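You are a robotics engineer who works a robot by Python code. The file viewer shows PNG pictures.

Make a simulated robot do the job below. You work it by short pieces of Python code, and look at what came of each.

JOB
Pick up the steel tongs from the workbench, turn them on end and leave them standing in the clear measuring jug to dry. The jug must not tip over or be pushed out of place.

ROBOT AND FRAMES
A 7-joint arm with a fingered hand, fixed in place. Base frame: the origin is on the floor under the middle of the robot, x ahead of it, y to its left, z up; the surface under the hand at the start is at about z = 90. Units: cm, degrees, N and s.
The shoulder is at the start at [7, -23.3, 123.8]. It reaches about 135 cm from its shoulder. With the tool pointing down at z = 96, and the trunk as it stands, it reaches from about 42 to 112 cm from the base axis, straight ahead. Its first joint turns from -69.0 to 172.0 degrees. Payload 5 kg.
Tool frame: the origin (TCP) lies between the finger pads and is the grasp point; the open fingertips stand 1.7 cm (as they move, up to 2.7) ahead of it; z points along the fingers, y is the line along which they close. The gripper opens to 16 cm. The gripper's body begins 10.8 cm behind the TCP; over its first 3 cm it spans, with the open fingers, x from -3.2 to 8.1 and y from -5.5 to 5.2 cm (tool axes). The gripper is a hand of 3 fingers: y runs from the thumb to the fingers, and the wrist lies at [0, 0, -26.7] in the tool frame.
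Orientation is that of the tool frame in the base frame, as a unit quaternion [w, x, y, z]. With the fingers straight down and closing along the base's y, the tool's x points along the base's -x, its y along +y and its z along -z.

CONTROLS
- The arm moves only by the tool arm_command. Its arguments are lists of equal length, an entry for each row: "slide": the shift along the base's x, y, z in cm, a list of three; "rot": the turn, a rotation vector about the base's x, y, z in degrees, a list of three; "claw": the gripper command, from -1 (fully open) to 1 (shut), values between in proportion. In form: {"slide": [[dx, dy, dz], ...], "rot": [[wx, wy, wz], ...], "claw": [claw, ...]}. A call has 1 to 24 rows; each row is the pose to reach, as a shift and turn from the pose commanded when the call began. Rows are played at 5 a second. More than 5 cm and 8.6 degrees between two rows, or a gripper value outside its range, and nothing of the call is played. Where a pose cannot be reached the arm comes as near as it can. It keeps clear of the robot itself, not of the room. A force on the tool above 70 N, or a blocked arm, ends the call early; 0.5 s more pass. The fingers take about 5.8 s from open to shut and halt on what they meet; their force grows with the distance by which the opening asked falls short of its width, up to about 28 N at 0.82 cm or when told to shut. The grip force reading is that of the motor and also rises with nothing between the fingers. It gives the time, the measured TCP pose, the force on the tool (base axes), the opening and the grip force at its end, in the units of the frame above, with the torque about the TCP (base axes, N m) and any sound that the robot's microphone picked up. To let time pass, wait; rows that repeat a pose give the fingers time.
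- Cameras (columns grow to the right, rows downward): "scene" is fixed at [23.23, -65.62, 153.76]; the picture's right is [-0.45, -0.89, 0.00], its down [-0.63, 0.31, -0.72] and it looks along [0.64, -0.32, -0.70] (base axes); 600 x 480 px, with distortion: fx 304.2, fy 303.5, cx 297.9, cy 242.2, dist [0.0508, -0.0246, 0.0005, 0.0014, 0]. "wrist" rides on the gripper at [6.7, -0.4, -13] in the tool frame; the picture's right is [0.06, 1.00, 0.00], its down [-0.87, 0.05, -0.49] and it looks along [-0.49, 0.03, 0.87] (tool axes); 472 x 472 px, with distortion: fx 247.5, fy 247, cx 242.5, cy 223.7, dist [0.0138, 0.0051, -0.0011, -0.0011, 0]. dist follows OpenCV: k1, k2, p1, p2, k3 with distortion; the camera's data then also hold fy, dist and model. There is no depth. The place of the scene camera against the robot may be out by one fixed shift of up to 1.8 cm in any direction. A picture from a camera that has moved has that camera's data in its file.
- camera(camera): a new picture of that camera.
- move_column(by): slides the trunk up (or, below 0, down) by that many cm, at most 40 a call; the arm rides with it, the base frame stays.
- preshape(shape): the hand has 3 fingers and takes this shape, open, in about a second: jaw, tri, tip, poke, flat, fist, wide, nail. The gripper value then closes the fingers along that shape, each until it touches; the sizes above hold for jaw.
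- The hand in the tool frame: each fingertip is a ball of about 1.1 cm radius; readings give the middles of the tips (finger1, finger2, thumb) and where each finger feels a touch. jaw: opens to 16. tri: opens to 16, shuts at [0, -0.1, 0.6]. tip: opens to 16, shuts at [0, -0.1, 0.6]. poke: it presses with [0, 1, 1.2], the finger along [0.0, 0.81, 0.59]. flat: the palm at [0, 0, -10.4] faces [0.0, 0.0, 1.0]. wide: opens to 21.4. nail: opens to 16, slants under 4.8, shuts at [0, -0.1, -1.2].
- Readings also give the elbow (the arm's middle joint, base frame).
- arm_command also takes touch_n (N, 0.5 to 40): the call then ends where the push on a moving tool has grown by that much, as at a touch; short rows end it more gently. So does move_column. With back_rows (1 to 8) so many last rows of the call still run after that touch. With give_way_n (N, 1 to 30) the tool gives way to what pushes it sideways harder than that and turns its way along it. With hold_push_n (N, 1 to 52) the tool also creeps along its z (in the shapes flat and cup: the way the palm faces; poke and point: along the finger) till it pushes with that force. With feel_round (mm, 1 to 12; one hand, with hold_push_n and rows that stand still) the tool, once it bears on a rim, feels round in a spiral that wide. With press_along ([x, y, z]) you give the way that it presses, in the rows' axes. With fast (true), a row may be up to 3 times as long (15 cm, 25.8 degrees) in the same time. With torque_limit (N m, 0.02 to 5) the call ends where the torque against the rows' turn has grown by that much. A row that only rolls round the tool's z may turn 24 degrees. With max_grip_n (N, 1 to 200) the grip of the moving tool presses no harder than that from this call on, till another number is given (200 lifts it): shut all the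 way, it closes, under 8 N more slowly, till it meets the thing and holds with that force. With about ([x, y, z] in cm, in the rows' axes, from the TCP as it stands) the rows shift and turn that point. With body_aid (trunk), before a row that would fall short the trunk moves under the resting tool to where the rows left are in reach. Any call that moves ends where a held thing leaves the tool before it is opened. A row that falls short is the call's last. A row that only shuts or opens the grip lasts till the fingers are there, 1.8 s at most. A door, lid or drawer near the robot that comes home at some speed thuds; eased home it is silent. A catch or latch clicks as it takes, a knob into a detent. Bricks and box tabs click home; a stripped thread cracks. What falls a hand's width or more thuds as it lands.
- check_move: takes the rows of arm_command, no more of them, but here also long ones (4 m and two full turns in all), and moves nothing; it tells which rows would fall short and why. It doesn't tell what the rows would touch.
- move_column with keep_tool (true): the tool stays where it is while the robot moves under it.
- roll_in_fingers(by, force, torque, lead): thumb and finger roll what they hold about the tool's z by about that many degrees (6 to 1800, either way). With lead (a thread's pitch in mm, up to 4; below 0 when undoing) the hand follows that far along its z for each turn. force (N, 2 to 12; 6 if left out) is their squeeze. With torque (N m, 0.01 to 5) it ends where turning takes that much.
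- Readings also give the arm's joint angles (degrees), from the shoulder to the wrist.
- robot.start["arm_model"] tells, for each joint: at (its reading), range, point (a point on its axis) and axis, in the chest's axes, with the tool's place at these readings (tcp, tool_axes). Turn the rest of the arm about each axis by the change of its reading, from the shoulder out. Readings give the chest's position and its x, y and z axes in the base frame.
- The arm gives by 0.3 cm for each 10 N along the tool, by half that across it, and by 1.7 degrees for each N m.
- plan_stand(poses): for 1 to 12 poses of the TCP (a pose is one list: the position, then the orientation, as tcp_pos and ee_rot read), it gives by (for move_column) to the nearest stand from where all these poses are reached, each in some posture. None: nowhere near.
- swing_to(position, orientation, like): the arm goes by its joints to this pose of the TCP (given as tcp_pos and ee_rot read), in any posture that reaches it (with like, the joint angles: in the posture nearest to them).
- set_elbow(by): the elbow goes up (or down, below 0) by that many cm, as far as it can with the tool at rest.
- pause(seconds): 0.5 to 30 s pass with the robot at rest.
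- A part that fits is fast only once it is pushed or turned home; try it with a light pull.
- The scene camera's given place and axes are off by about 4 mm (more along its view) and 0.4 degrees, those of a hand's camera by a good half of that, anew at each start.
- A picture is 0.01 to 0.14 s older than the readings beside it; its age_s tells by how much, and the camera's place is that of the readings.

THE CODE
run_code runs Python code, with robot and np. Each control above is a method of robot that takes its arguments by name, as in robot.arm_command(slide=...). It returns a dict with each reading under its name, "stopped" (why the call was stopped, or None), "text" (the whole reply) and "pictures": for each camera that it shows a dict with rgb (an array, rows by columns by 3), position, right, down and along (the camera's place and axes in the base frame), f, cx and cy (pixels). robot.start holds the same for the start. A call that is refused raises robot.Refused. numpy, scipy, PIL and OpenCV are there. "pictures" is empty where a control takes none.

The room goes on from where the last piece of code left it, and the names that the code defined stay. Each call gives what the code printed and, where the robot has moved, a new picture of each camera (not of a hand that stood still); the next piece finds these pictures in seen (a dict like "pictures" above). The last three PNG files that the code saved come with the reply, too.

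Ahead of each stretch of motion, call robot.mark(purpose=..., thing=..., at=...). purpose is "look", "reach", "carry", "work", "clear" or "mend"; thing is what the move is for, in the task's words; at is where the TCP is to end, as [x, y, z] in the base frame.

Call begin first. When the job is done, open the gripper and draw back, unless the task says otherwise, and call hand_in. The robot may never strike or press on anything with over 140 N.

Request:
begin()

```text
The code runs in /workdir/runs/start0.
clock: 0.0
tcp_pos: [46.95, -63.2, 133.39]
ee_rot: [0.0, 0.0, 1.0, 0.001]
ft_force: [0.1, 1.2, 0.4]
wrist_torque: [0.04, 0.02, 0.0]
width: 15.96
grip_force: 0.1
shape: jaw
fingertips: [[1.51, 9.03, 0.78], [-1.49, 9.03, 0.68], [0.01, -9.18, 0.5]]
joint angles: [10.8, 142.3, -5.0, 107.5, -80.2, 51.2, 14.5]
elbow: [2.54, -57.92, 168.03]
trunk travel left (down, up): [-62.8, 31.2]
chest position: [0.14, -0.84, 123.74]
chest axes: [[1.0, 0.0, -0.0016], [0.0, 1.0, 0.0052], [0.0016, -0.0052, 1.0]]
at 0 s; pictures: scene, wrist
```

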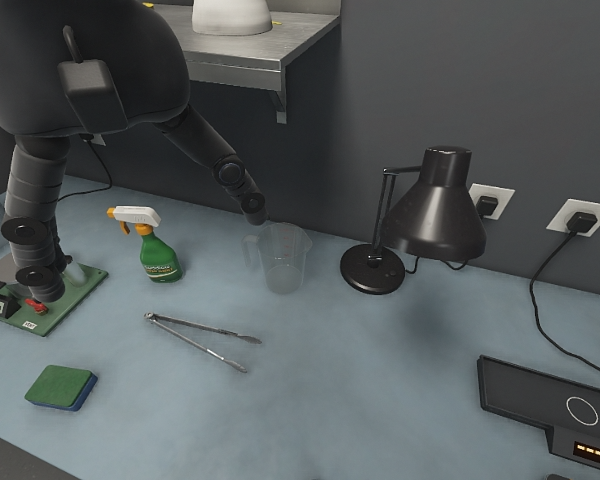

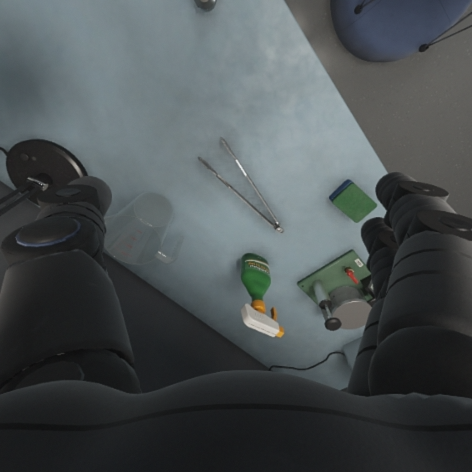

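```python
import cv2, pprint
from PIL import Image
S=robot.start
for k,v in S.items():
    if k!='pictures': print(k, v)
for n,p in S['pictures'].items():
    print(n,{k:v for k,v in p.items() if k!='rgb'})
def crop(p,box,s,name):
    im=Image.fromarray(np.asarray(p['rgb']).astype(np.uint8)).crop(box)
    im=im.resize((im.width*s,im.height*s),Image.BICUBIC); im.save(name)
crop(S['pictures']['scene'],(130,200,330,390),5,'a.png')
crop(S['pictures']['wrist'],(90,120,300,290),5,'b.png')
```

```text
stopped None
text clock: 0.0
tcp_pos: [46.95, -63.2, 133.39]
ee_rot: [0.0, 0.0, 1.0, 0.001]
ft_force: [0.1, 1.2, 0.4]
wrist_torque: [0.04, 0.02, 0.0]
width: 15.96
grip_force: 0.1
shape: jaw
fingertips: [[1.51, 9.03, 0.78], [-1.49, 9.03, 0.68], [0.01, -9.18, 0.5]]
joint angles: [10.8, 142.3, -5.0, 107.5, -80.2, 51.2, 14.5]
elbow: [2.54, -57.92, 168.03]
trunk travel left (down, up): [-62.8, 31.2]
chest position: [0.14, -0.84, 123.74]
chest axes: [[1.0, 0.0, -0.0016], [0.0, 1.0, 0.0052], [0.0016, -0.0052, 1.0]]
clock 0.0
tcp_pos [46.95, -63.2, 133.39]
ee_rot [0.0, 0.0, 1.0, 0.001]
ft_force [0.1, 1.2, 0.4]
wrist_torque [0.04, 0.02, 0.0]
width 15.96
grip_force 0.1
shape jaw
fingertips [[1.51, 9.03, 0.78], [-1.49, 9.03, 0.68], [0.01, -9.18, 0.5]]
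joint angles [10.8, 142.3, -5.0, 107.5, -80.2, 51.2, 14.5]
elbow [2.54, -57.92, 168.03]
trunk travel left (down, up) [-62.8, 31.2]
chest position [0.14, -0.84, 123.74]
chest axes [[1.0, 0.0, -0.0016], [0.0, 1.0, 0.0052], [0.0016, -0.0052, 1.0]]
arm_model {'at': [10.78, 142.35, -5.01, 107.52, -80.18, 51.2, 14.53], 'range': [[-66.0, 170.0], [-23.0, 147.0], [-147.0, 147.0], [2.0, 144.0], [-84.0, 84.0], [-115.0, 115.0], [-172.0, 172.0]], 'point': [[6.8, -13.88, 0.14], [6.8, -22.68, 0.18], [4.28, -32.9, 13.34], [2.13, -57.01, 44.54], [44.6, -54.29, 43.02], [46.46, -61.45, 37.19], [46.47, -61.5, 31.69]], 'axis': [[0.0, -1.0, 0.0052], [-0.982, -0.001, -0.1887], [-0.1494, -0.6068, 0.7807], [-0.029, 0.7919, 0.61], [0.1552, -0.5993, 0.7854], [0.9681, 0.2507, 0.0], [0.0024, -0.0093, -1.0]], 'slides': [False, False, False, False, False, False, False], 'tcp': [46.52, -61.7, 10.52], 'tool_axes': [[-1.0, 0.0002, -0.0024], [0.0002, 1.0, -0.0093], [0.0024, -0.0093, -1.0]]}
scene {'position': array([ 23.23, -65.62, 153.76]), 'right': array([-0.447 , -0.8946,  0.    ]), 'down': array([-0.6253,  0.3124, -0.7151]), 'along': array([ 0.6397, -0.3196, -0.699 ]), 'f': 304.2, 'cx': 297.9, 'cy': 242.2, 'fy': 303.5, 'dist': array([ 0.0508, -0.0246,  0.0005,  0.0014,  0.    ]), 'model': 'radial', 'age_s': 0.035}
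wrist {'position': array([ 40.24, -63.46, 146.38]), 'right': array([-0.0617,  0.9981,  0.0014]), 'down': array([0.8695, 0.053 , 0.4911]), 'along': array([ 0.4901,  0.0315, -0.8711]), 'f': 247.5, 'cx': 242.5, 'cy': 223.7, 'fy': 247.0, 'dist': array([ 0.0138,  0.0051, -0.0011, -0.0011,  0.    ]), 'model': 'radial', 'age_s': 0.046}
at 0 s; pictures: a.png, b.png
```

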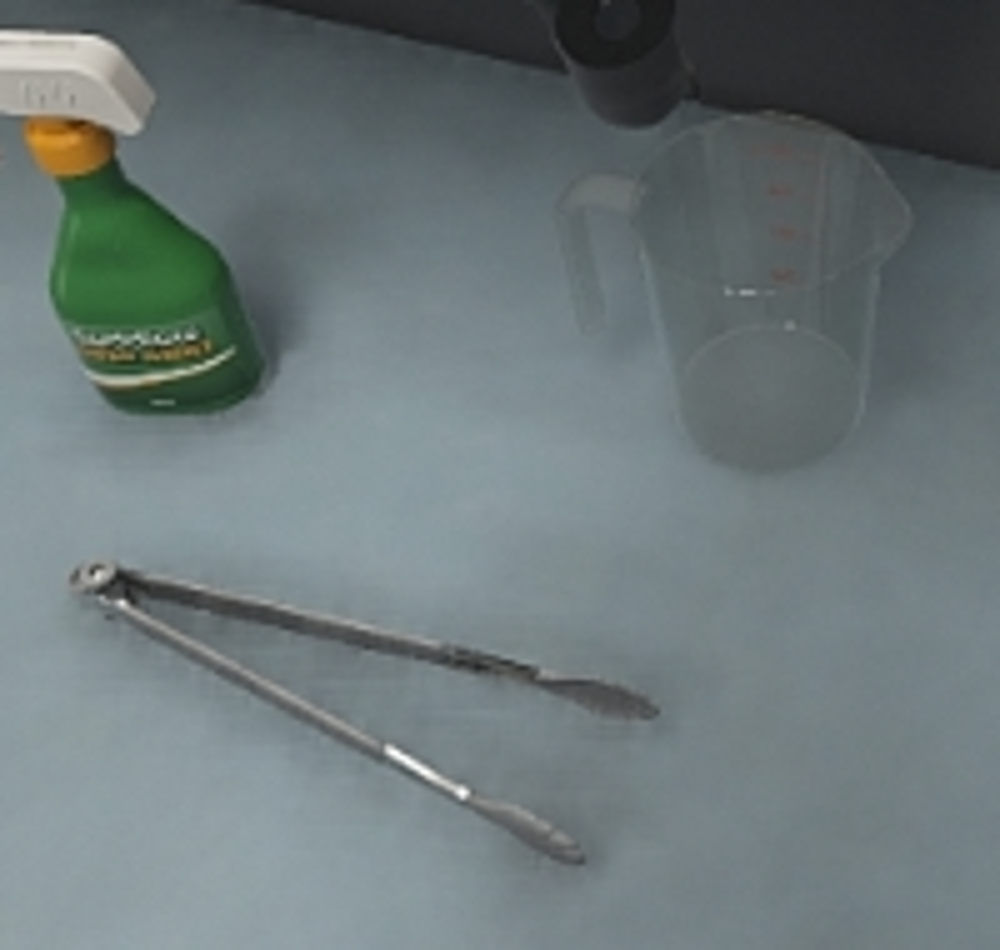

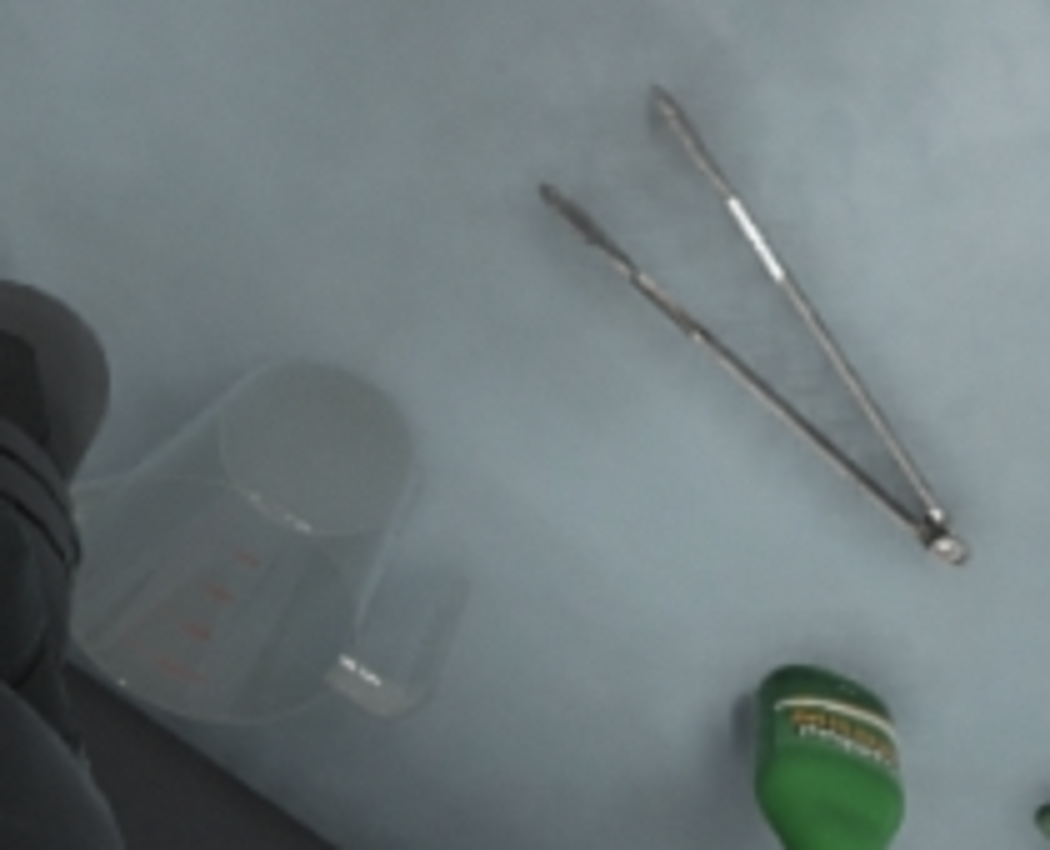

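```python
def ray(p,u,v):
    K=np.array([[p['f'],0,p['cx']],[0,p['fy'],p['cy']],[0,0,1]])
    x,y=cv2.undistortPoints(np.array([[[u,v]]],float),K,np.array(p['dist']))[0,0]
    d=np.array(p['right'])*x+np.array(p['down'])*y+np.array(p['along'])
    return np.array(p['position']),d/np.linalg.norm(d)
def onz(p,u,v,z):
    o,d=ray(p,u,v); return o+d*(z-o[2])/d[2]
def proj(p,P):
    P=np.atleast_2d(P)-np.array(p['position'])
    C=np.stack([P@np.array(p['right']),P@np.array(p['down']),P@np.array(p['along'])],1)
    K=np.array([[p['f'],0,p['cx']],[0,p['fy'],p['cy']],[0,0,1]])
    return cv2.projectPoints(C.astype(float),np.zeros(3),np.zeros(3),K,np.array(p['dist']))[0][:,0]
def tri(rs):
    A=np.zeros((3,3));b=np.zeros(3)
    for o,d in rs:
        M=np.eye(3)-np.outer(d,d);A+=M;b+=M@o
    P=np.linalg.solve(A,b)
    return P,[np.linalg.norm(np.cross(P-o,d)) for o,d in rs]
sc=S['pictures']['scene'];wr=S['pictures']['wrist']
def A(x,y): return (130+(x+.5)/5-.5,200+(y+.5)/5-.5)
def B(x,y): return (90+(x+.5)/5-.5,120+(y+.5)/5-.5)
pts={'ring':((93,577),(947,548)),'tipfar':((658,713),(543,187)),'tipnear':((584,859),(657,88)),'brightA':((388,749),(779,279)),'brightB':((467,795),(732,200)),'jugbottom':((771,397),(317,448)),'handle':((600,190),(365,688))}
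np.set_printoptions(precision=2,suppress=True)
for k,(a,b) in pts.items():
    print(k,tri([ray(sc,*A(*a)),ray(wr,*B(*b))]),onz(sc,*A(*a),91),onz(wr,*B(*b),91))
```

```text
ring (array([ 67.45, -53.73,  99.62]), [np.float64(0.04912015763578186), np.float64(0.04912015763575327)]) [ 74.48 -51.89  91.  ] [ 72.46 -51.87  91.  ]
tipfar (array([ 54.11, -72.18,  94.57]), [np.float64(0.41273488103595196), np.float64(0.4127348810359324)]) [ 56.09 -73.01  91.  ] [ 54.97 -72.34  91.  ]
tipnear (array([ 49.81, -67.47,  94.68]), [np.float64(0.37423629973107436), np.float64(0.3742362997310869)]) [ 51.53 -67.98  91.  ] [ 50.43 -67.35  91.  ]
brightA (array([ 56.98, -62.02,  95.79]), [np.float64(0.28287804557391494), np.float64(0.2828780455739165)]) [ 59.8  -62.03  91.  ] [ 58.54 -61.58  91.  ]
brightB (array([ 53.84, -64.22,  95.56]), [np.float64(0.3408483824435845), np.float64(0.3408483824435708)]) [ 56.29 -64.48  91.  ] [ 55.02 -63.92  91.  ]
jugbottom (array([ 67.31, -83.29,  94.1 ]), [np.float64(0.5743691691760987), np.float64(0.5743691691761217)]) [ 69.94 -84.82  91.  ] [ 68.63 -83.84  91.  ]
handle (array([ 69.64, -77.03, 109.06]), [np.float64(0.4600304305689185), np.float64(0.46003043056889736)]) [ 88.9  -82.25  91.  ] [ 83.43 -82.91  91.  ]
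at 0 s; pictures: none, as the robot has not moved
```

```python
for n,uv in {'wall1':(110,185),'wall2':(330,233),'wall3':(600,293),'lampbase':(372,270),'shadow':(440,330),'spray':(165,272),'sponge':(62,390),'front1':(0,438),'front2':(80,480)}.items(): print('scene',n,onz(sc,*uv,90))
for n,uv in {'wall1':(110,257),'wall2':(265,366),'lampbase':(46,170),'shadow':(10,70),'spray':(252,266),'sponge':(352,200),'front1':(286,0),'front2':(385,170)}.items(): print('wrist',n,onz(wr,*uv,90))
for z in (110,115,120,125,130,135): print(z,'lamphead rim',onz(sc,433,235,z),'left',onz(sc,380,232,z),'top',onz(sc,448,150,z),'shelf corner',onz(sc,283,62,z),'shelf back',onz(sc,340,15,z))
def enh(p,box,s,name,lo=None,hi=None):
    a=np.asarray(p['rgb']).astype(float)[box[1]:box[3],box[0]:box[2]]
    lo=np.percentile(a,1) if lo is None else lo; hi=np.percentile(a,99) if hi is None else hi
    a=np.clip((a-lo)/(hi-lo),0,1)*255
    im=Image.fromarray(a.astype(np.uint8)); im=im.resize((im.width*s,im.height*s),Image.BICUBIC); im.save(name); return im
enh(sc,(230,210,330,305),10,'a.png',60,150)
enh(wr,(95,180,195,275),10,'b.png',60,140)
enh(sc,(0,0,600,480),2,'c.png',0,180)
```

```text
scene wall1 [139.07 -46.76  90.  ]
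scene wall2 [  80.79 -105.47   90.  ]
scene wall3 [  31.63 -154.12   90.  ]
scene lampbase [  62.8  -108.01   90.  ]
scene shadow [  41.29 -110.97   90.  ]
scene spray [ 87.33 -57.42  90.  ]
scene sponge [ 65.06 -34.45  90.  ]
scene front1 [ 60.63 -24.81  90.  ]
scene front2 [ 47.55 -37.69  90.  ]
wrist wall1 [ 85.   -97.92  90.  ]
wrist wall2 [134.43 -48.84  90.  ]
wrist lampbase [  60.58 -107.37   90.  ]
wrist shadow [  41.24 -107.44   90.  ]
wrist spray [ 85.85 -57.81  90.  ]
wrist sponge [ 63.58 -34.74  90.  ]
wrist front1 [ 27.54 -56.66  90.  ]
wrist front2 [ 55.66 -29.26  90.  ]
110 lamphead rim [  52.61 -111.81  110.  ] left [  58.27 -102.6   110.  ] top [  78.27 -142.12  110.  ] shelf corner [ 183.79 -137.32  110.  ] shelf back [ 284.17 -233.88  110.  ]
115 lamphead rim [  49.26 -106.53  115.  ] left [ 54.27 -98.37 115.  ] top [  71.98 -133.38  115.  ] shelf corner [ 165.45 -129.13  115.  ] shelf back [ 254.36 -214.65  115.  ]
120 lamphead rim [  45.9  -101.26  120.  ] left [ 50.26 -94.15 120.  ] top [  65.69 -124.64  120.  ] shelf corner [ 147.1  -120.93  120.  ] shelf back [ 224.54 -195.43  120.  ]
125 lamphead rim [ 42.54 -95.98 125.  ] left [ 46.26 -89.92 125.  ] top [  59.4 -115.9  125. ] shelf corner [ 128.76 -112.74  125.  ] shelf back [ 194.73 -176.2   125.  ]
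130 lamphead rim [ 39.18 -90.7  130.  ] left [ 42.26 -85.7  130.  ] top [  53.12 -107.16  130.  ] shelf corner [ 110.41 -104.55  130.  ] shelf back [ 164.91 -156.98  130.  ]
135 lamphead rim [ 35.83 -85.42 135.  ] left [ 38.25 -81.47 135.  ] top [ 46.83 -98.42 135.  ] shelf corner [ 92.06 -96.36 135.  ] shelf back [ 135.1  -137.75  135.  ]
at 0 s; pictures: a.png, b.png, c.png
```

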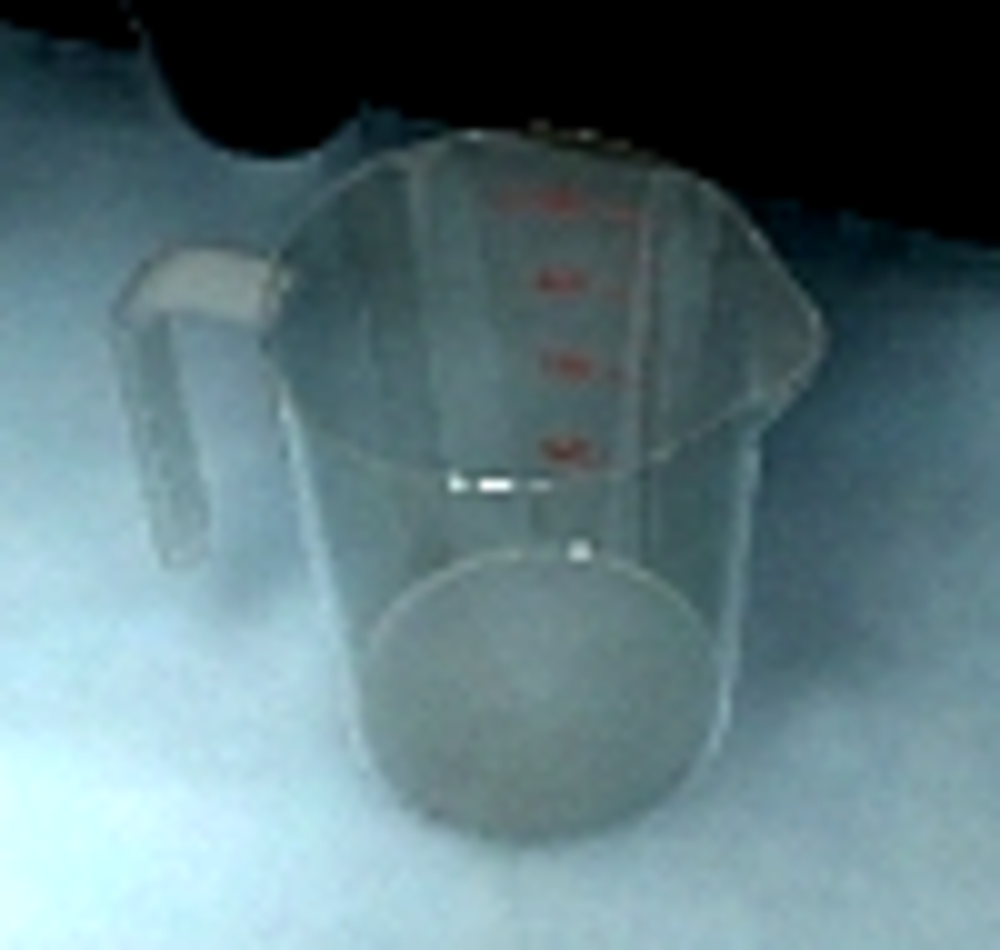

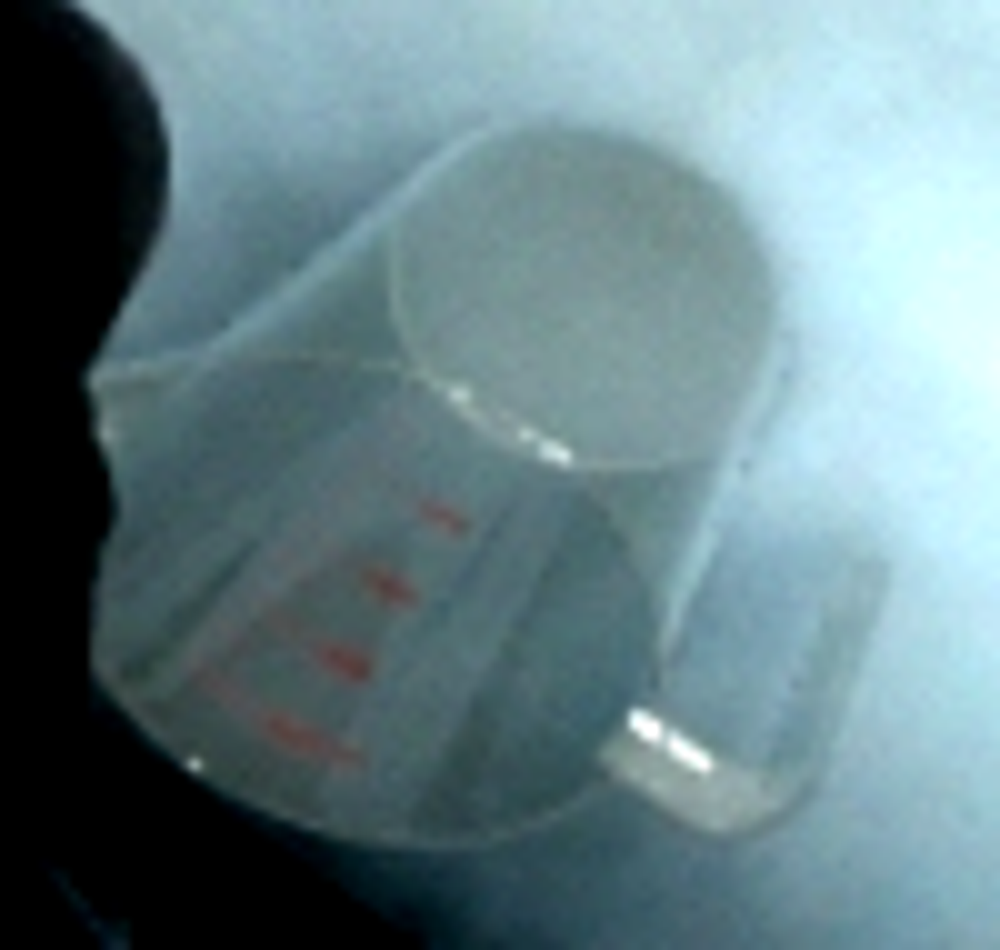

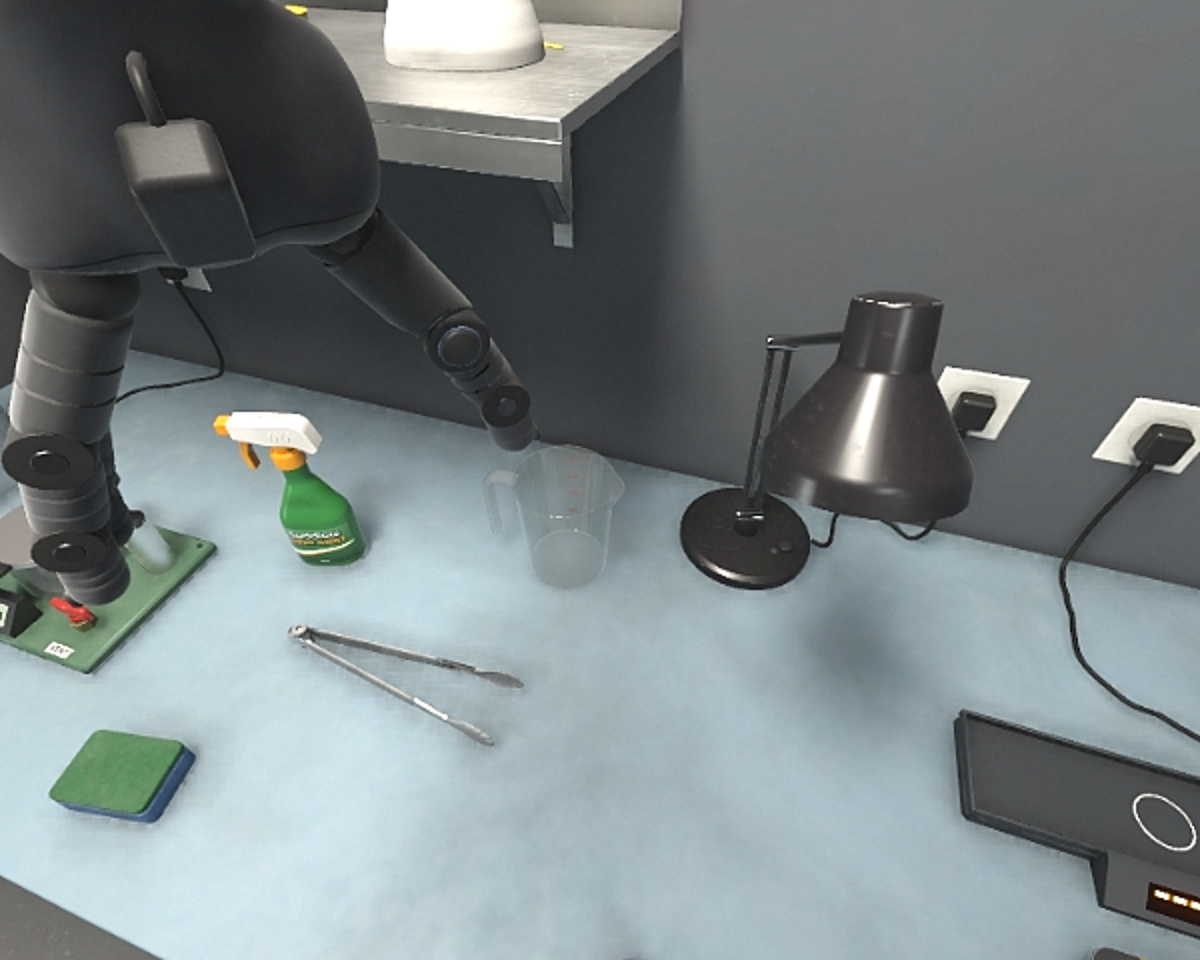

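```python
from scipy.optimize import least_squares
def C(box,s): return lambda x,y:(box[0]+(x+.5)/s-.5,box[1]+(y+.5)/s-.5)
a=C((230,210),10);b=C((95,180),10)
sbot=[a(*q) for q in [(540,549),(450,570),(385,625),(362,700),(400,795),(470,833),(540,842),(620,828),(690,780),(722,700),(690,610),(620,562)]]
srim=[a(*q) for q in [(480,136),(400,158),(330,200),(285,260),(272,335),(320,420),(400,467),(495,485),(600,472),(680,445),(710,180),(760,235),(620,140),(545,128)]]
wbot=[b(*q) for q in [(392,260),(410,345),(460,410),(540,455),(620,468),(700,455),(775,320),(745,225),(670,155),(560,124),(470,145)]]
wrim=[b(*q) for q in [(320,356),(420,372),(520,425),(600,500),(650,600),(655,680),(600,785),(520,835),(420,850),(300,825),(195,768),(110,690)]]
def fitjug(p,bot,rim,zb=90.3):
    def res(q):
        r=[np.linalg.norm(onz(p,*uv,zb)[:2]-q[:2])-q[2] for uv in bot]
        r+=[np.linalg.norm(onz(p,*uv,q[4])[:2]-q[:2])-q[3] for uv in rim]
        return r
    o=least_squares(res,[69,-84,4.5,5.5,104]); return o.x,np.std(o.fun)
print(fitjug(sc,sbot,srim));print(fitjug(wr,wbot,wrim))
enh(sc,(135,300,275,380),8,'a.png',40,200)
enh(wr,(185,130,295,240),9,'b.png',40,200)
enh(wr,(0,120,120,260),7,'c.png',0,120)
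```

```text
(array([ 70.59, -85.13,   4.91,   5.93, 104.79]), np.float64(0.07332184953564651))
(array([ 69.19, -84.09,   4.8 ,   5.87, 104.51]), np.float64(0.06947152512516001))
at 0 s; pictures: a.png, b.png, c.png
```

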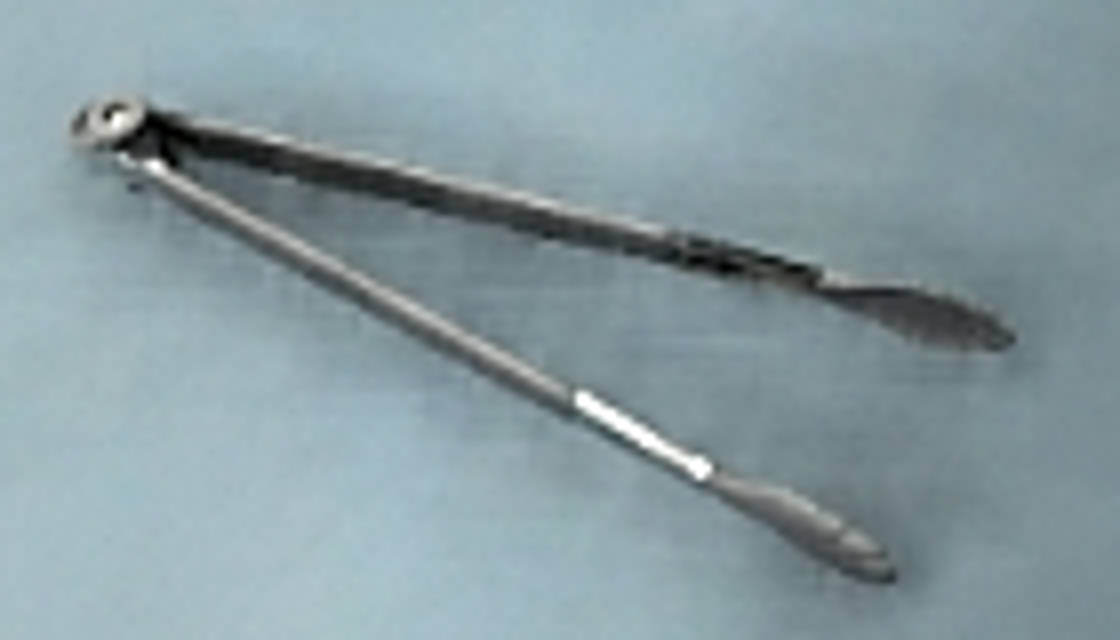

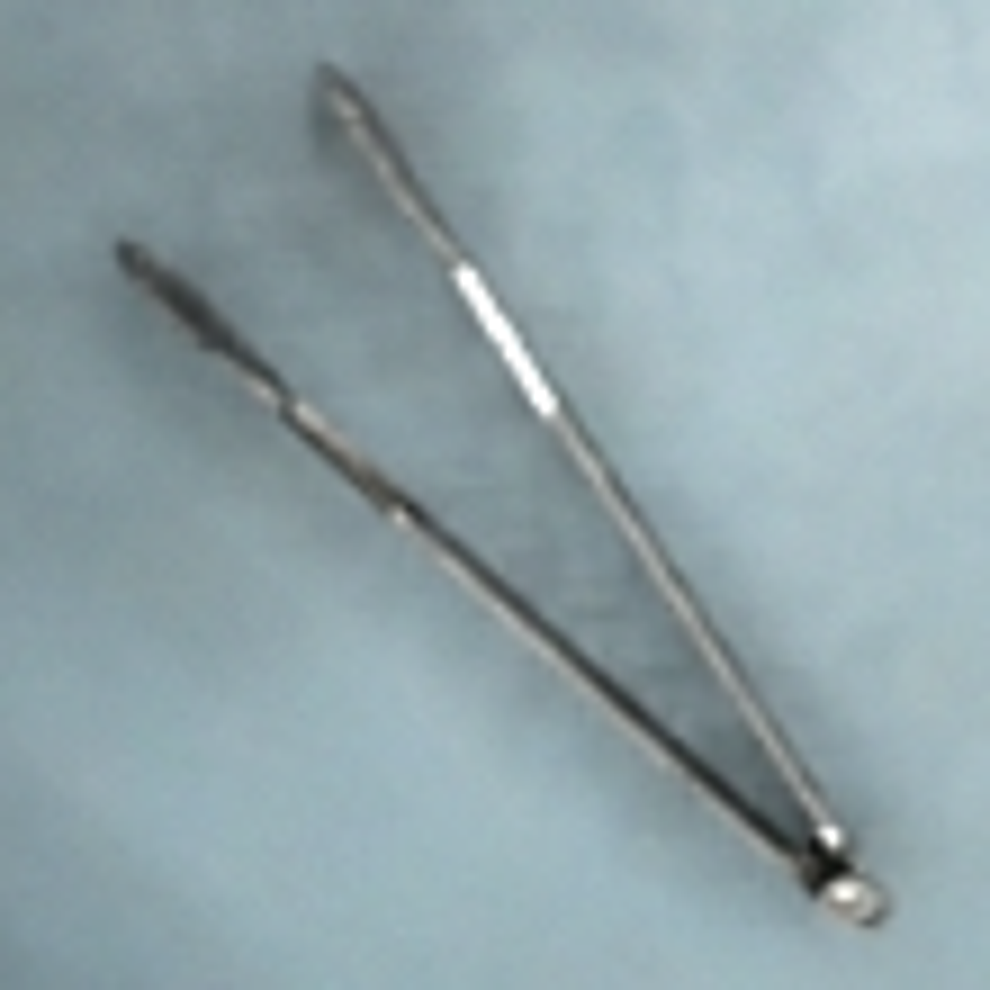

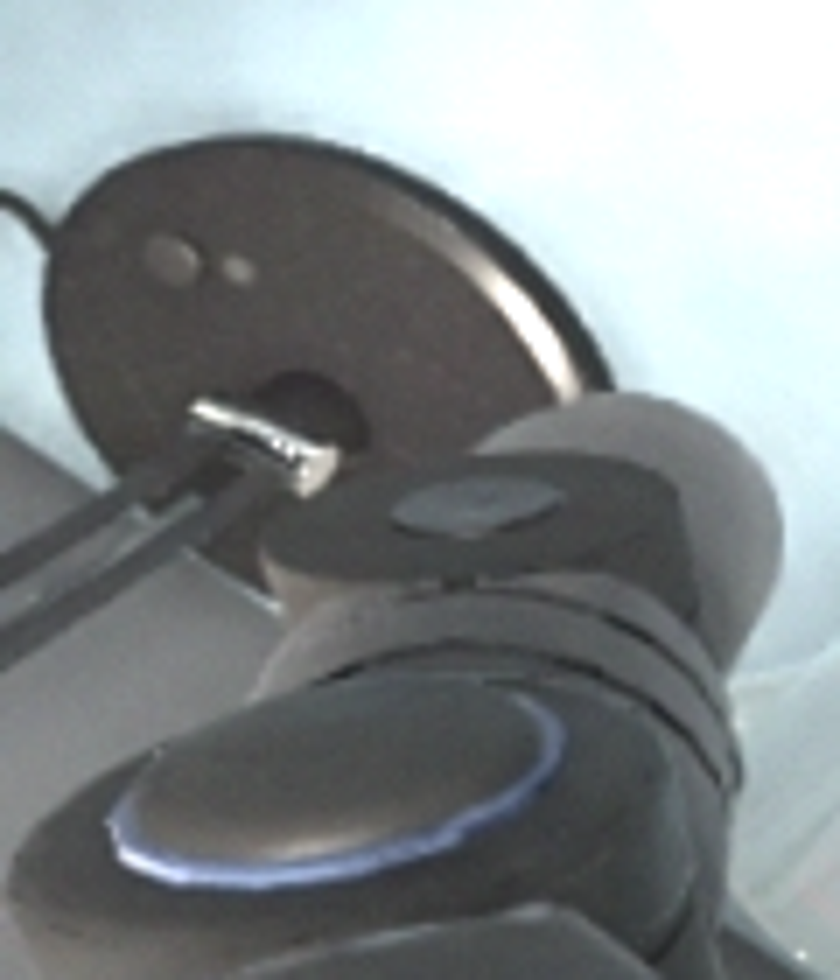

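```python
from scipy.spatial.transform import Rotation as R, Slerp
for z in (104,106,108,110,112): print(z,'neck',onz(wr,259,305,z),'headback',onz(wr,243,312,z),'nozzle',onz(wr,283,332,z))
for z in (143,144,145): print('shelf corner',onz(sc,281,61,z),'back',onz(sc,340,15,z))
for z in (140,141,142): print('lip',onz(sc,280,90,z))
for z in (116,120,124): print('bracket',onz(sc,282,123,z))
def ori(az,tilt):
    # hand heading az (deg); tilt>0: fingers swing up toward the heading
    return R.from_euler('z',az,degrees=True)*R.from_euler('y',-tilt,degrees=True)*R.from_matrix(np.diag([-1.,1,-1]))
def q(Rr):
    x,y,z,w=Rr.as_quat(); return [w,x,y,z]
def Rq(e): return R.from_quat([e[1],e[2],e[3],e[0]])
cmdP=np.array(S['tcp_pos']);cmdR=Rq(S['ee_rot'])
def rows(poses,claws):
    return dict(slide=[[float(v) for v in (np.array(P)-cmdP)] for P,_ in poses],rot=[[float(v) for v in (Q*cmdR.inv()).as_rotvec(degrees=True)] for _,Q in poses],claw=[float(c) for c in claws])
plan=[((69,-55,101),ori(42,-10)),((68,-56,92),ori(42,-10)),((66,-58,110),ori(35,0)),((63,-68,126),ori(0,55)),((71,-85.5,127),ori(-35,72)),((73.9,-87.4,110.5),ori(-35,64)),((62,-79,117),ori(-35,64))]
print(robot.check_move(**rows(plan,[0]*len(plan)))['text'])
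print(robot.plan_stand(poses=[list(map(float,P))+q(Q) for P,Q in plan]))
```

```text
104 neck [ 86.36 -56.56 104.  ] headback [ 89.01 -60.26 104.  ] nozzle [ 95.86 -49.38 104.  ]
106 neck [ 84.19 -56.88 106.  ] headback [ 86.71 -60.41 106.  ] nozzle [ 93.23 -50.04 106.  ]
108 neck [ 82.01 -57.21 108.  ] headback [ 84.41 -60.56 108.  ] nozzle [ 90.61 -50.71 108.  ]
110 neck [ 79.83 -57.53 110.  ] headback [ 82.11 -60.71 110.  ] nozzle [ 87.98 -51.37 110.  ]
112 neck [ 77.66 -57.86 112.  ] headback [ 79.81 -60.86 112.  ] nozzle [ 85.36 -52.03 112.  ]
shelf corner [ 63.22 -83.21 143.  ] back [  87.39 -106.99  143.  ]
shelf corner [ 59.51 -81.57 144.  ] back [  81.43 -103.15  144.  ]
shelf corner [ 55.79 -79.94 145.  ] back [ 75.47 -99.3  145.  ]
lip [ 62.28 -82.51 140.  ]
lip [ 59.44 -81.28 141.  ]
lip [ 56.6  -80.05 142.  ]
bracket [ 104.78 -101.12  116.  ]
bracket [ 96.14 -97.36 120.  ]
bracket [ 87.5 -93.6 124. ]
every row is in reach
fingertips at the last pose, as now bent (base frame): [[67.0, -71.4, 115.5], [68.1, -72.1, 118.2], [57.0, -86.5, 117.0]]
{'stopped': None, 'text': 'by: 0.0', 'by': 0.0, 'pictures': {}}
at 0 s; pictures: scene, wrist
```

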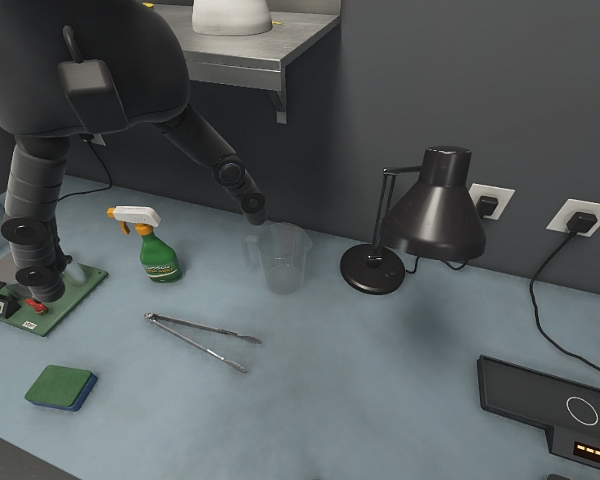

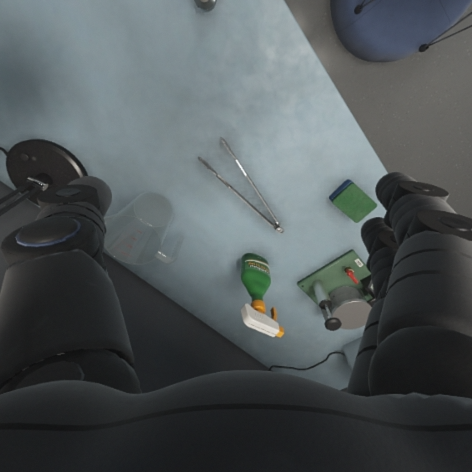

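```python
def run(poses,claws,**kw):
    global cmdP,cmdR
    r=robot.arm_command(**rows(poses,claws),**kw)
    if r['stopped'] is None: cmdP,cmdR=np.array(poses[-1][0],float),poses[-1][1]
    else: cmdP,cmdR=np.array(r['tcp_pos']),Rq(r['ee_rot'])
    print(r['text']); return r
def line(P,Q,n):
    sl=Slerp([0,1],R.concatenate([cmdR,Q]))
    ss=[(1-np.cos(np.pi*(i+1)/n))/2 for i in range(n)]
    return [(cmdP+(np.array(P)-cmdP)*s,sl(min(s,1))) for s in ss]
robot.mark(purpose='reach',thing='steel tongs',at=[68.2,-55.7,92.1])
n=18
r=run(line((68.5,-55.4,99.5),ori(42.3,-10),n),np.linspace(-1,0.2,n+1)[1:])
```

```text
clock: 4.8
tcp_pos: [68.22, -55.16, 99.74]
ee_rot: [-0.081, -0.357, 0.93, -0.032]
ft_force: [-0.1, 0.4, 0.9]
wrist_torque: [-0.01, -0.06, 0.0]
width: 6.41
grip_force: 0.0
shape: jaw
fingertips: [[1.48, 4.23, 0.6], [-1.53, 4.21, 0.62], [0.04, -4.39, 0.53]]
joint angles: [-36.7, 136.2, 18.6, 103.8, -65.6, 27.7, -1.7]
elbow: [34.4, -60.96, 155.04]
joints allow a turn about the tool's z of: [170.0, -170.0]
trunk travel left (down, up): [-62.8, 31.2]
chest position: [0.49, -0.58, 123.76]
chest axes: [[1.0, 0.0001, -0.0037], [0.0, 1.0, 0.0051], [0.0037, -0.0051, 1.0]]
at 5 s; pictures: scene, wrist
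```

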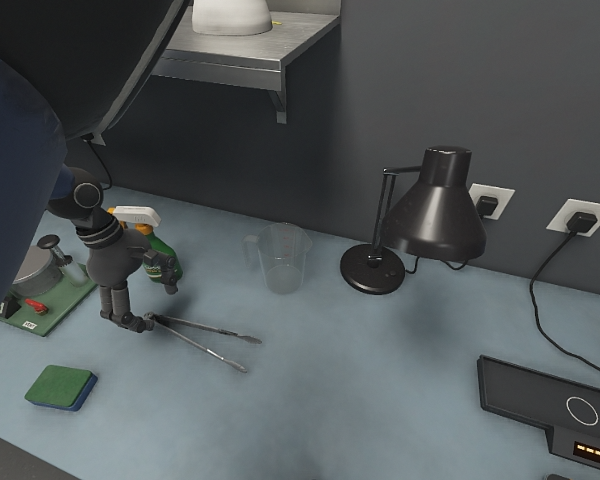

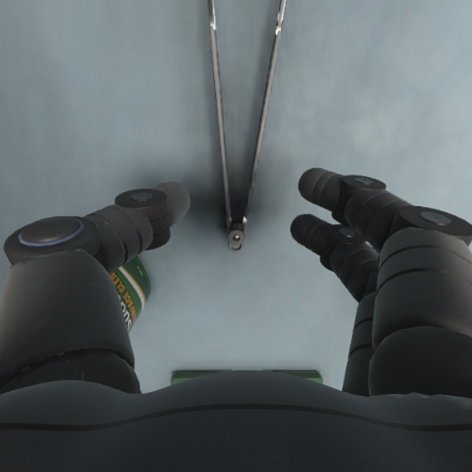

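```python
w2=seen['wrist'];s2=seen['scene']
print({k:v for k,v in w2.items() if k!='rgb'})
enh(w2,(190,150,290,260),9,'a.png',10,180)
enh(w2,(190,0,310,110),8,'b.png',10,200)
enh(s2,(80,230,270,380),5,'c.png',10,200)
```

```text
{'position': array([ 65.32, -58.38, 113.69]), 'right': array([-0.71,  0.7 ,  0.01]), 'down': array([0.66, 0.67, 0.33]), 'along': array([ 0.23,  0.24, -0.94]), 'f': 247.5, 'cx': 242.5, 'cy': 223.7, 'fy': 247.0, 'dist': array([ 0.01,  0.01, -0.  , -0.  ,  0.  ]), 'model': 'radial', 'age_s': 0.03}
at 5 s; pictures: a.png, b.png, c.png
```

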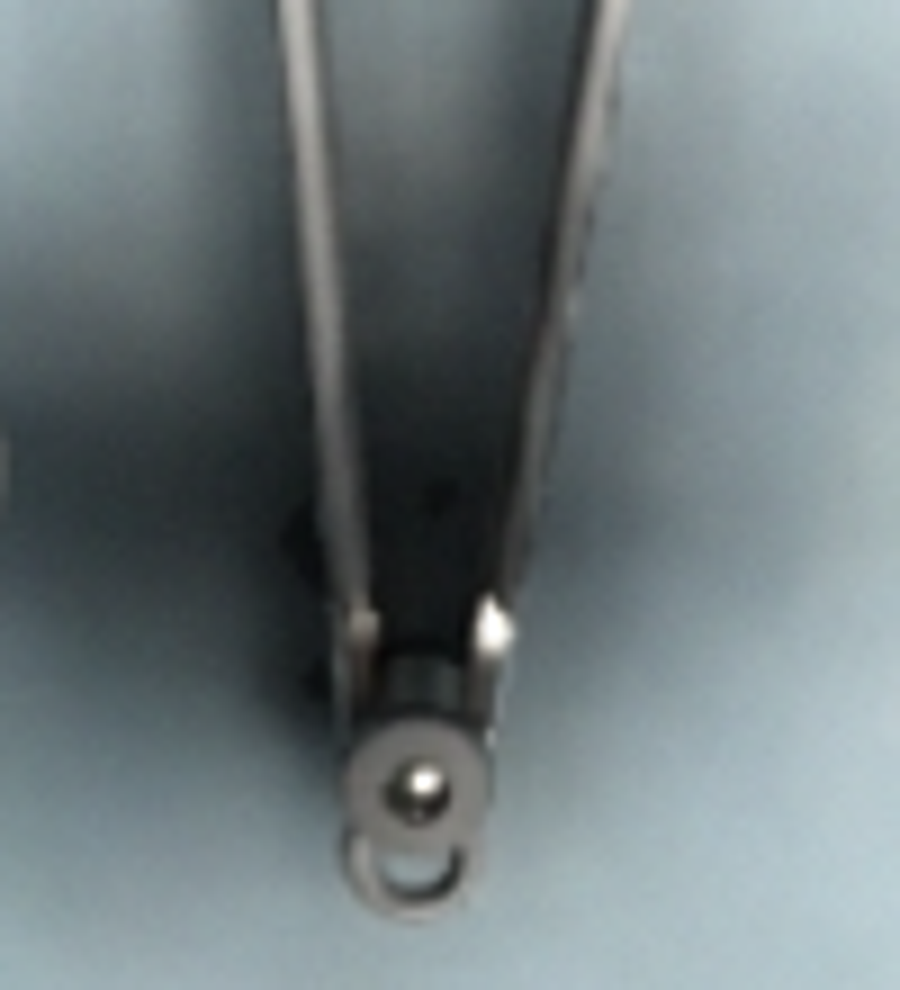

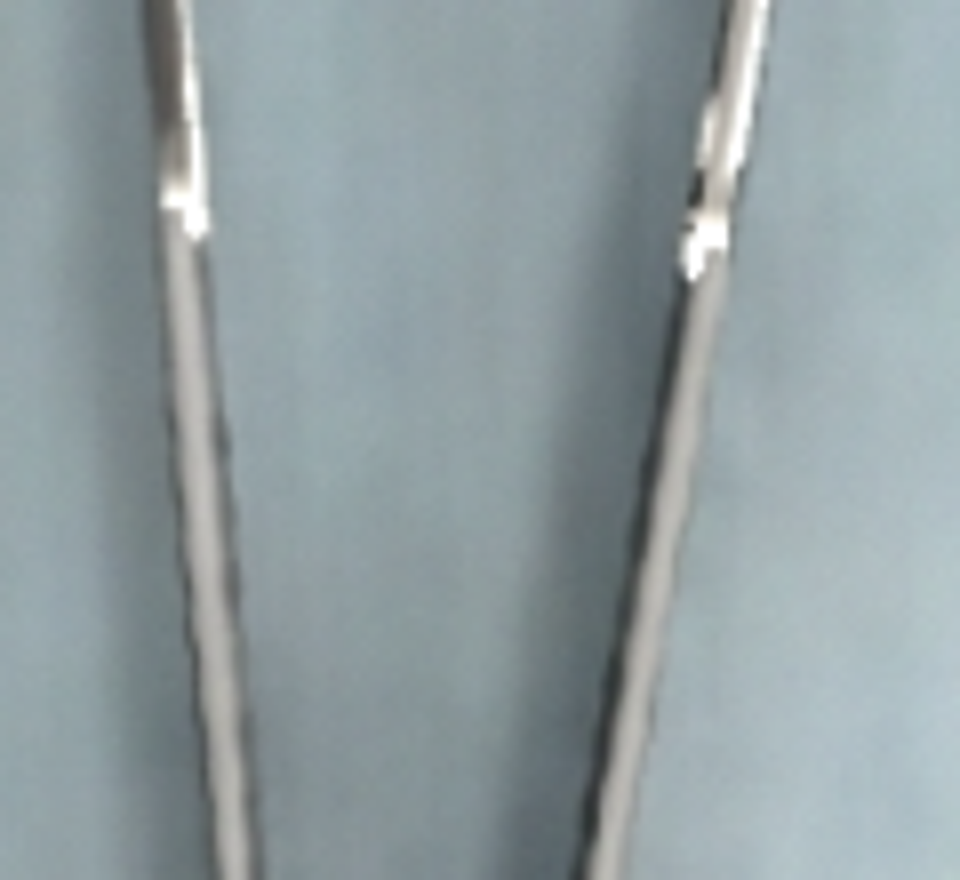

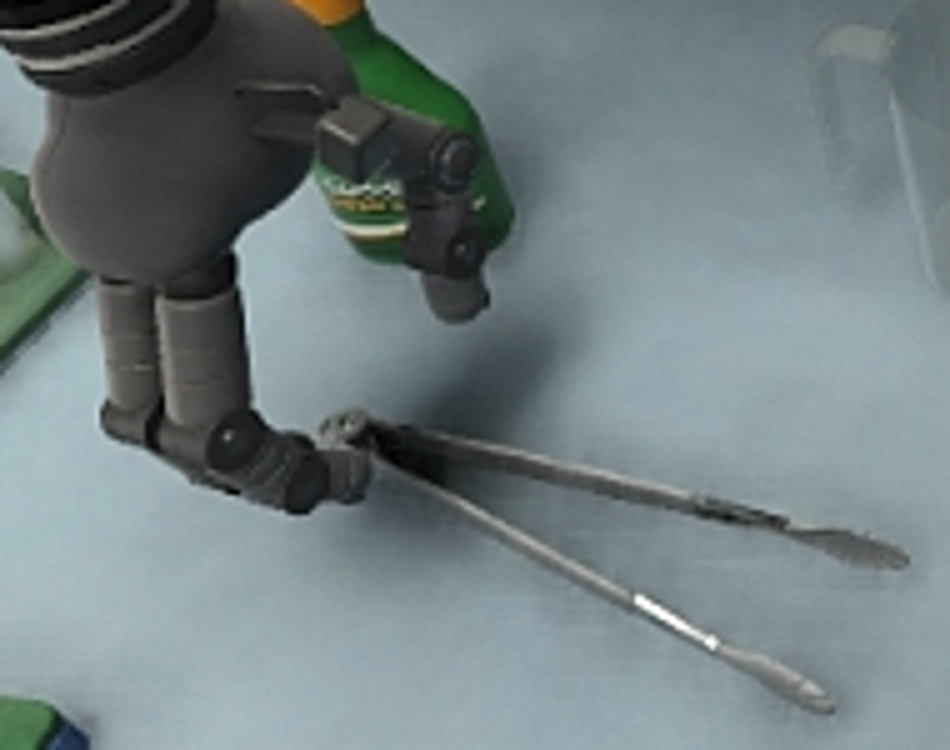

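```python
a2=C((190,150),9);b2=C((190,0),8);w1=C((185,130),9);s1=C((135,300),8);c2=C((80,230),5)
F={'rivet':(a2(418,790),w1(848,896),s1(115,117)),'ringend':(a2(412,918),w1(882,918),s1(72,128)),'bendfar':(b2(183,205),w1(398,513),s1(672,233)),'bendnear':(b2(708,232),w1(549,414),s1(577,396))}
for k,(p2,p1,ps) in F.items():
    print(k,tri([ray(w2,*p2),ray(wr,*p1)]),tri([ray(w2,*p2),ray(sc,*ps)]))
for z in (91.5,92):
    rv=onz(w2,*F['rivet'][0],z+.3);m=(onz(w2,*F['bendfar'][0],z)+onz(w2,*F['bendnear'][0],z))/2
    print(rv,m,np.degrees(np.arctan2(*(rv-m)[[1,0]])))
# fingertips
def tipsW(r): return np.array(r['tcp_pos'])+Rq(r['ee_rot']).apply(r['fingertips'])
print(proj(w2,tipsW(r)),proj(s2,tipsW(r)),c2(457,293),c2(342,474))
print(proj(sc,tipsW(S)))
print(Rq(r['ee_rot']).as_matrix(),cmdR.as_matrix())
```

```text
rivet (array([ 72.08, -52.08,  91.62]), [np.float64(0.015788467306285303), np.float64(0.015788467306279936)]) (array([ 70.89, -53.13,  95.53]), [np.float64(0.07747603843371832), np.float64(0.07747603843371464)])
ringend (array([ 73.73, -50.58,  90.02]), [np.float64(0.0478549305053548), np.float64(0.04785493050538639)]) (array([ 72.44, -51.68,  93.82]), [np.float64(0.10755749327244153), np.float64(0.10755749327246172)])
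bendfar (array([ 61.4 , -65.29,  91.26]), [np.float64(0.02022315884184868), np.float64(0.020223158841855316)]) (array([ 61.87, -65.14,  93.2 ]), [np.float64(0.4696404548181029), np.float64(0.46964045481809635)])
bendnear (array([ 58.26, -61.6 ,  91.98]), [np.float64(0.027337730696448518), np.float64(0.027337730696451686)]) (array([ 58.66, -61.77,  93.02]), [np.float64(0.30657649356007216), np.float64(0.30657649356004557)])
[ 72.01 -52.15  91.8 ] [ 59.77 -63.45  91.5 ] 42.71064796324527
[ 71.86 -52.29  92.3 ] [ 59.9  -63.33  92.  ] 42.710605013804226
[[317.02 191.  ]
 [306.72 234.25]
 [170.49 205.15]] [[146.79 329.84]
 [135.74 326.34]
 [169.92 294.3 ]] (171.0, 288.2) (148.0, 324.4)
[[ 50.74 301.06]
 [ 52.4  274.82]
 [254.51 223.18]]
[[-0.73 -0.67 -0.13]
 [-0.66  0.74 -0.12]
 [ 0.17 -0.   -0.98]] [[-0.73 -0.67 -0.13]
 [-0.66  0.74 -0.12]
 [ 0.17 -0.   -0.98]]
at 5 s; pictures: none, as the robot has not moved
```

```python
def adj(p,x):
    Rr=R.from_rotvec(x[3:6],degrees=True);d=dict(p)
    d['position']=np.array(p['position'])+x[:3]
    for k in ('right','down','along'): d[k]=Rr.apply(p[k])
    return d
known=[(tipsW(S)[2],(256.0,214.2)),(tipsW(r)[2],c2(457,293)),(tipsW(r)[0],c2(342,474)),(np.array([72.03,-52.13,91.75]),F['rivet'][2]),(onz(w2,*F['bendfar'][0],91.65),F['bendfar'][2]),(onz(w2,*F['bendnear'][0],91.65),F['bendnear'][2]),
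 (onz(wr,*w1(120,245),91),s1(1014,342)),(onz(wr,*w1(322,65),91),s1(896,576))]
def res(x):
    p=adj(sc,x);o=[]
    for P,uv in known: o+=list((proj(p,P)[0]-uv)/0.7)
    o+=[(np.linalg.norm(onz(p,*uv,90.3)[:2]-[69.19,-84.09])-4.8)/.4 for uv in sbot]
    o+=[(np.linalg.norm(onz(p,*uv,104.5)[:2]-[69.19,-84.09])-5.87)/.4 for uv in srim]
    return o+list(x[:3]/1.2)+list(x[3:]/.4)
o=least_squares(res,np.zeros(6));X=o.x;print(X,o.fun[:16])
scc=adj(sc,X);print(fitjug(scc,sbot,srim))
print(known[-2][0],known[-1][0])
for z in (142,143,144): print('shelf corner',onz(scc,281,61,z),'back',onz(scc,340,15,z))
for z in (139,140,141): print('lip',onz(scc,280,90,z))
enh(s2,(240,0,360,135),7,'a.png',10,160)
enh(sc,(138,305,200,345),16,'b.png',20,200)
```

```text
[-0.03  0.2  -0.7   0.11  0.59  0.27] [ 0.16 -0.3  -0.85 -0.26 -1.14 -1.71  1.52  0.95  1.08  1.18  0.91  0.17
 -0.23 -0.27  0.01  0.18]
(array([ 69.1 , -84.19,   4.79,   5.76, 104.65]), np.float64(0.06015269634585424))
[ 54.93 -72.4   91.  ] [ 50.36 -67.5   91.  ]
shelf corner [ 62.63 -82.56 142.  ] back [  84.94 -104.86  142.  ]
shelf corner [ 59.06 -81.01 143.  ] back [  79.36 -101.3   143.  ]
shelf corner [ 55.49 -79.46 144.  ] back [ 73.78 -97.73 144.  ]
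lip [ 61.8  -81.93 139.  ]
lip [ 59.06 -80.75 140.  ]
lip [ 56.31 -79.58 141.  ]
at 5 s; pictures: a.png, b.png
```

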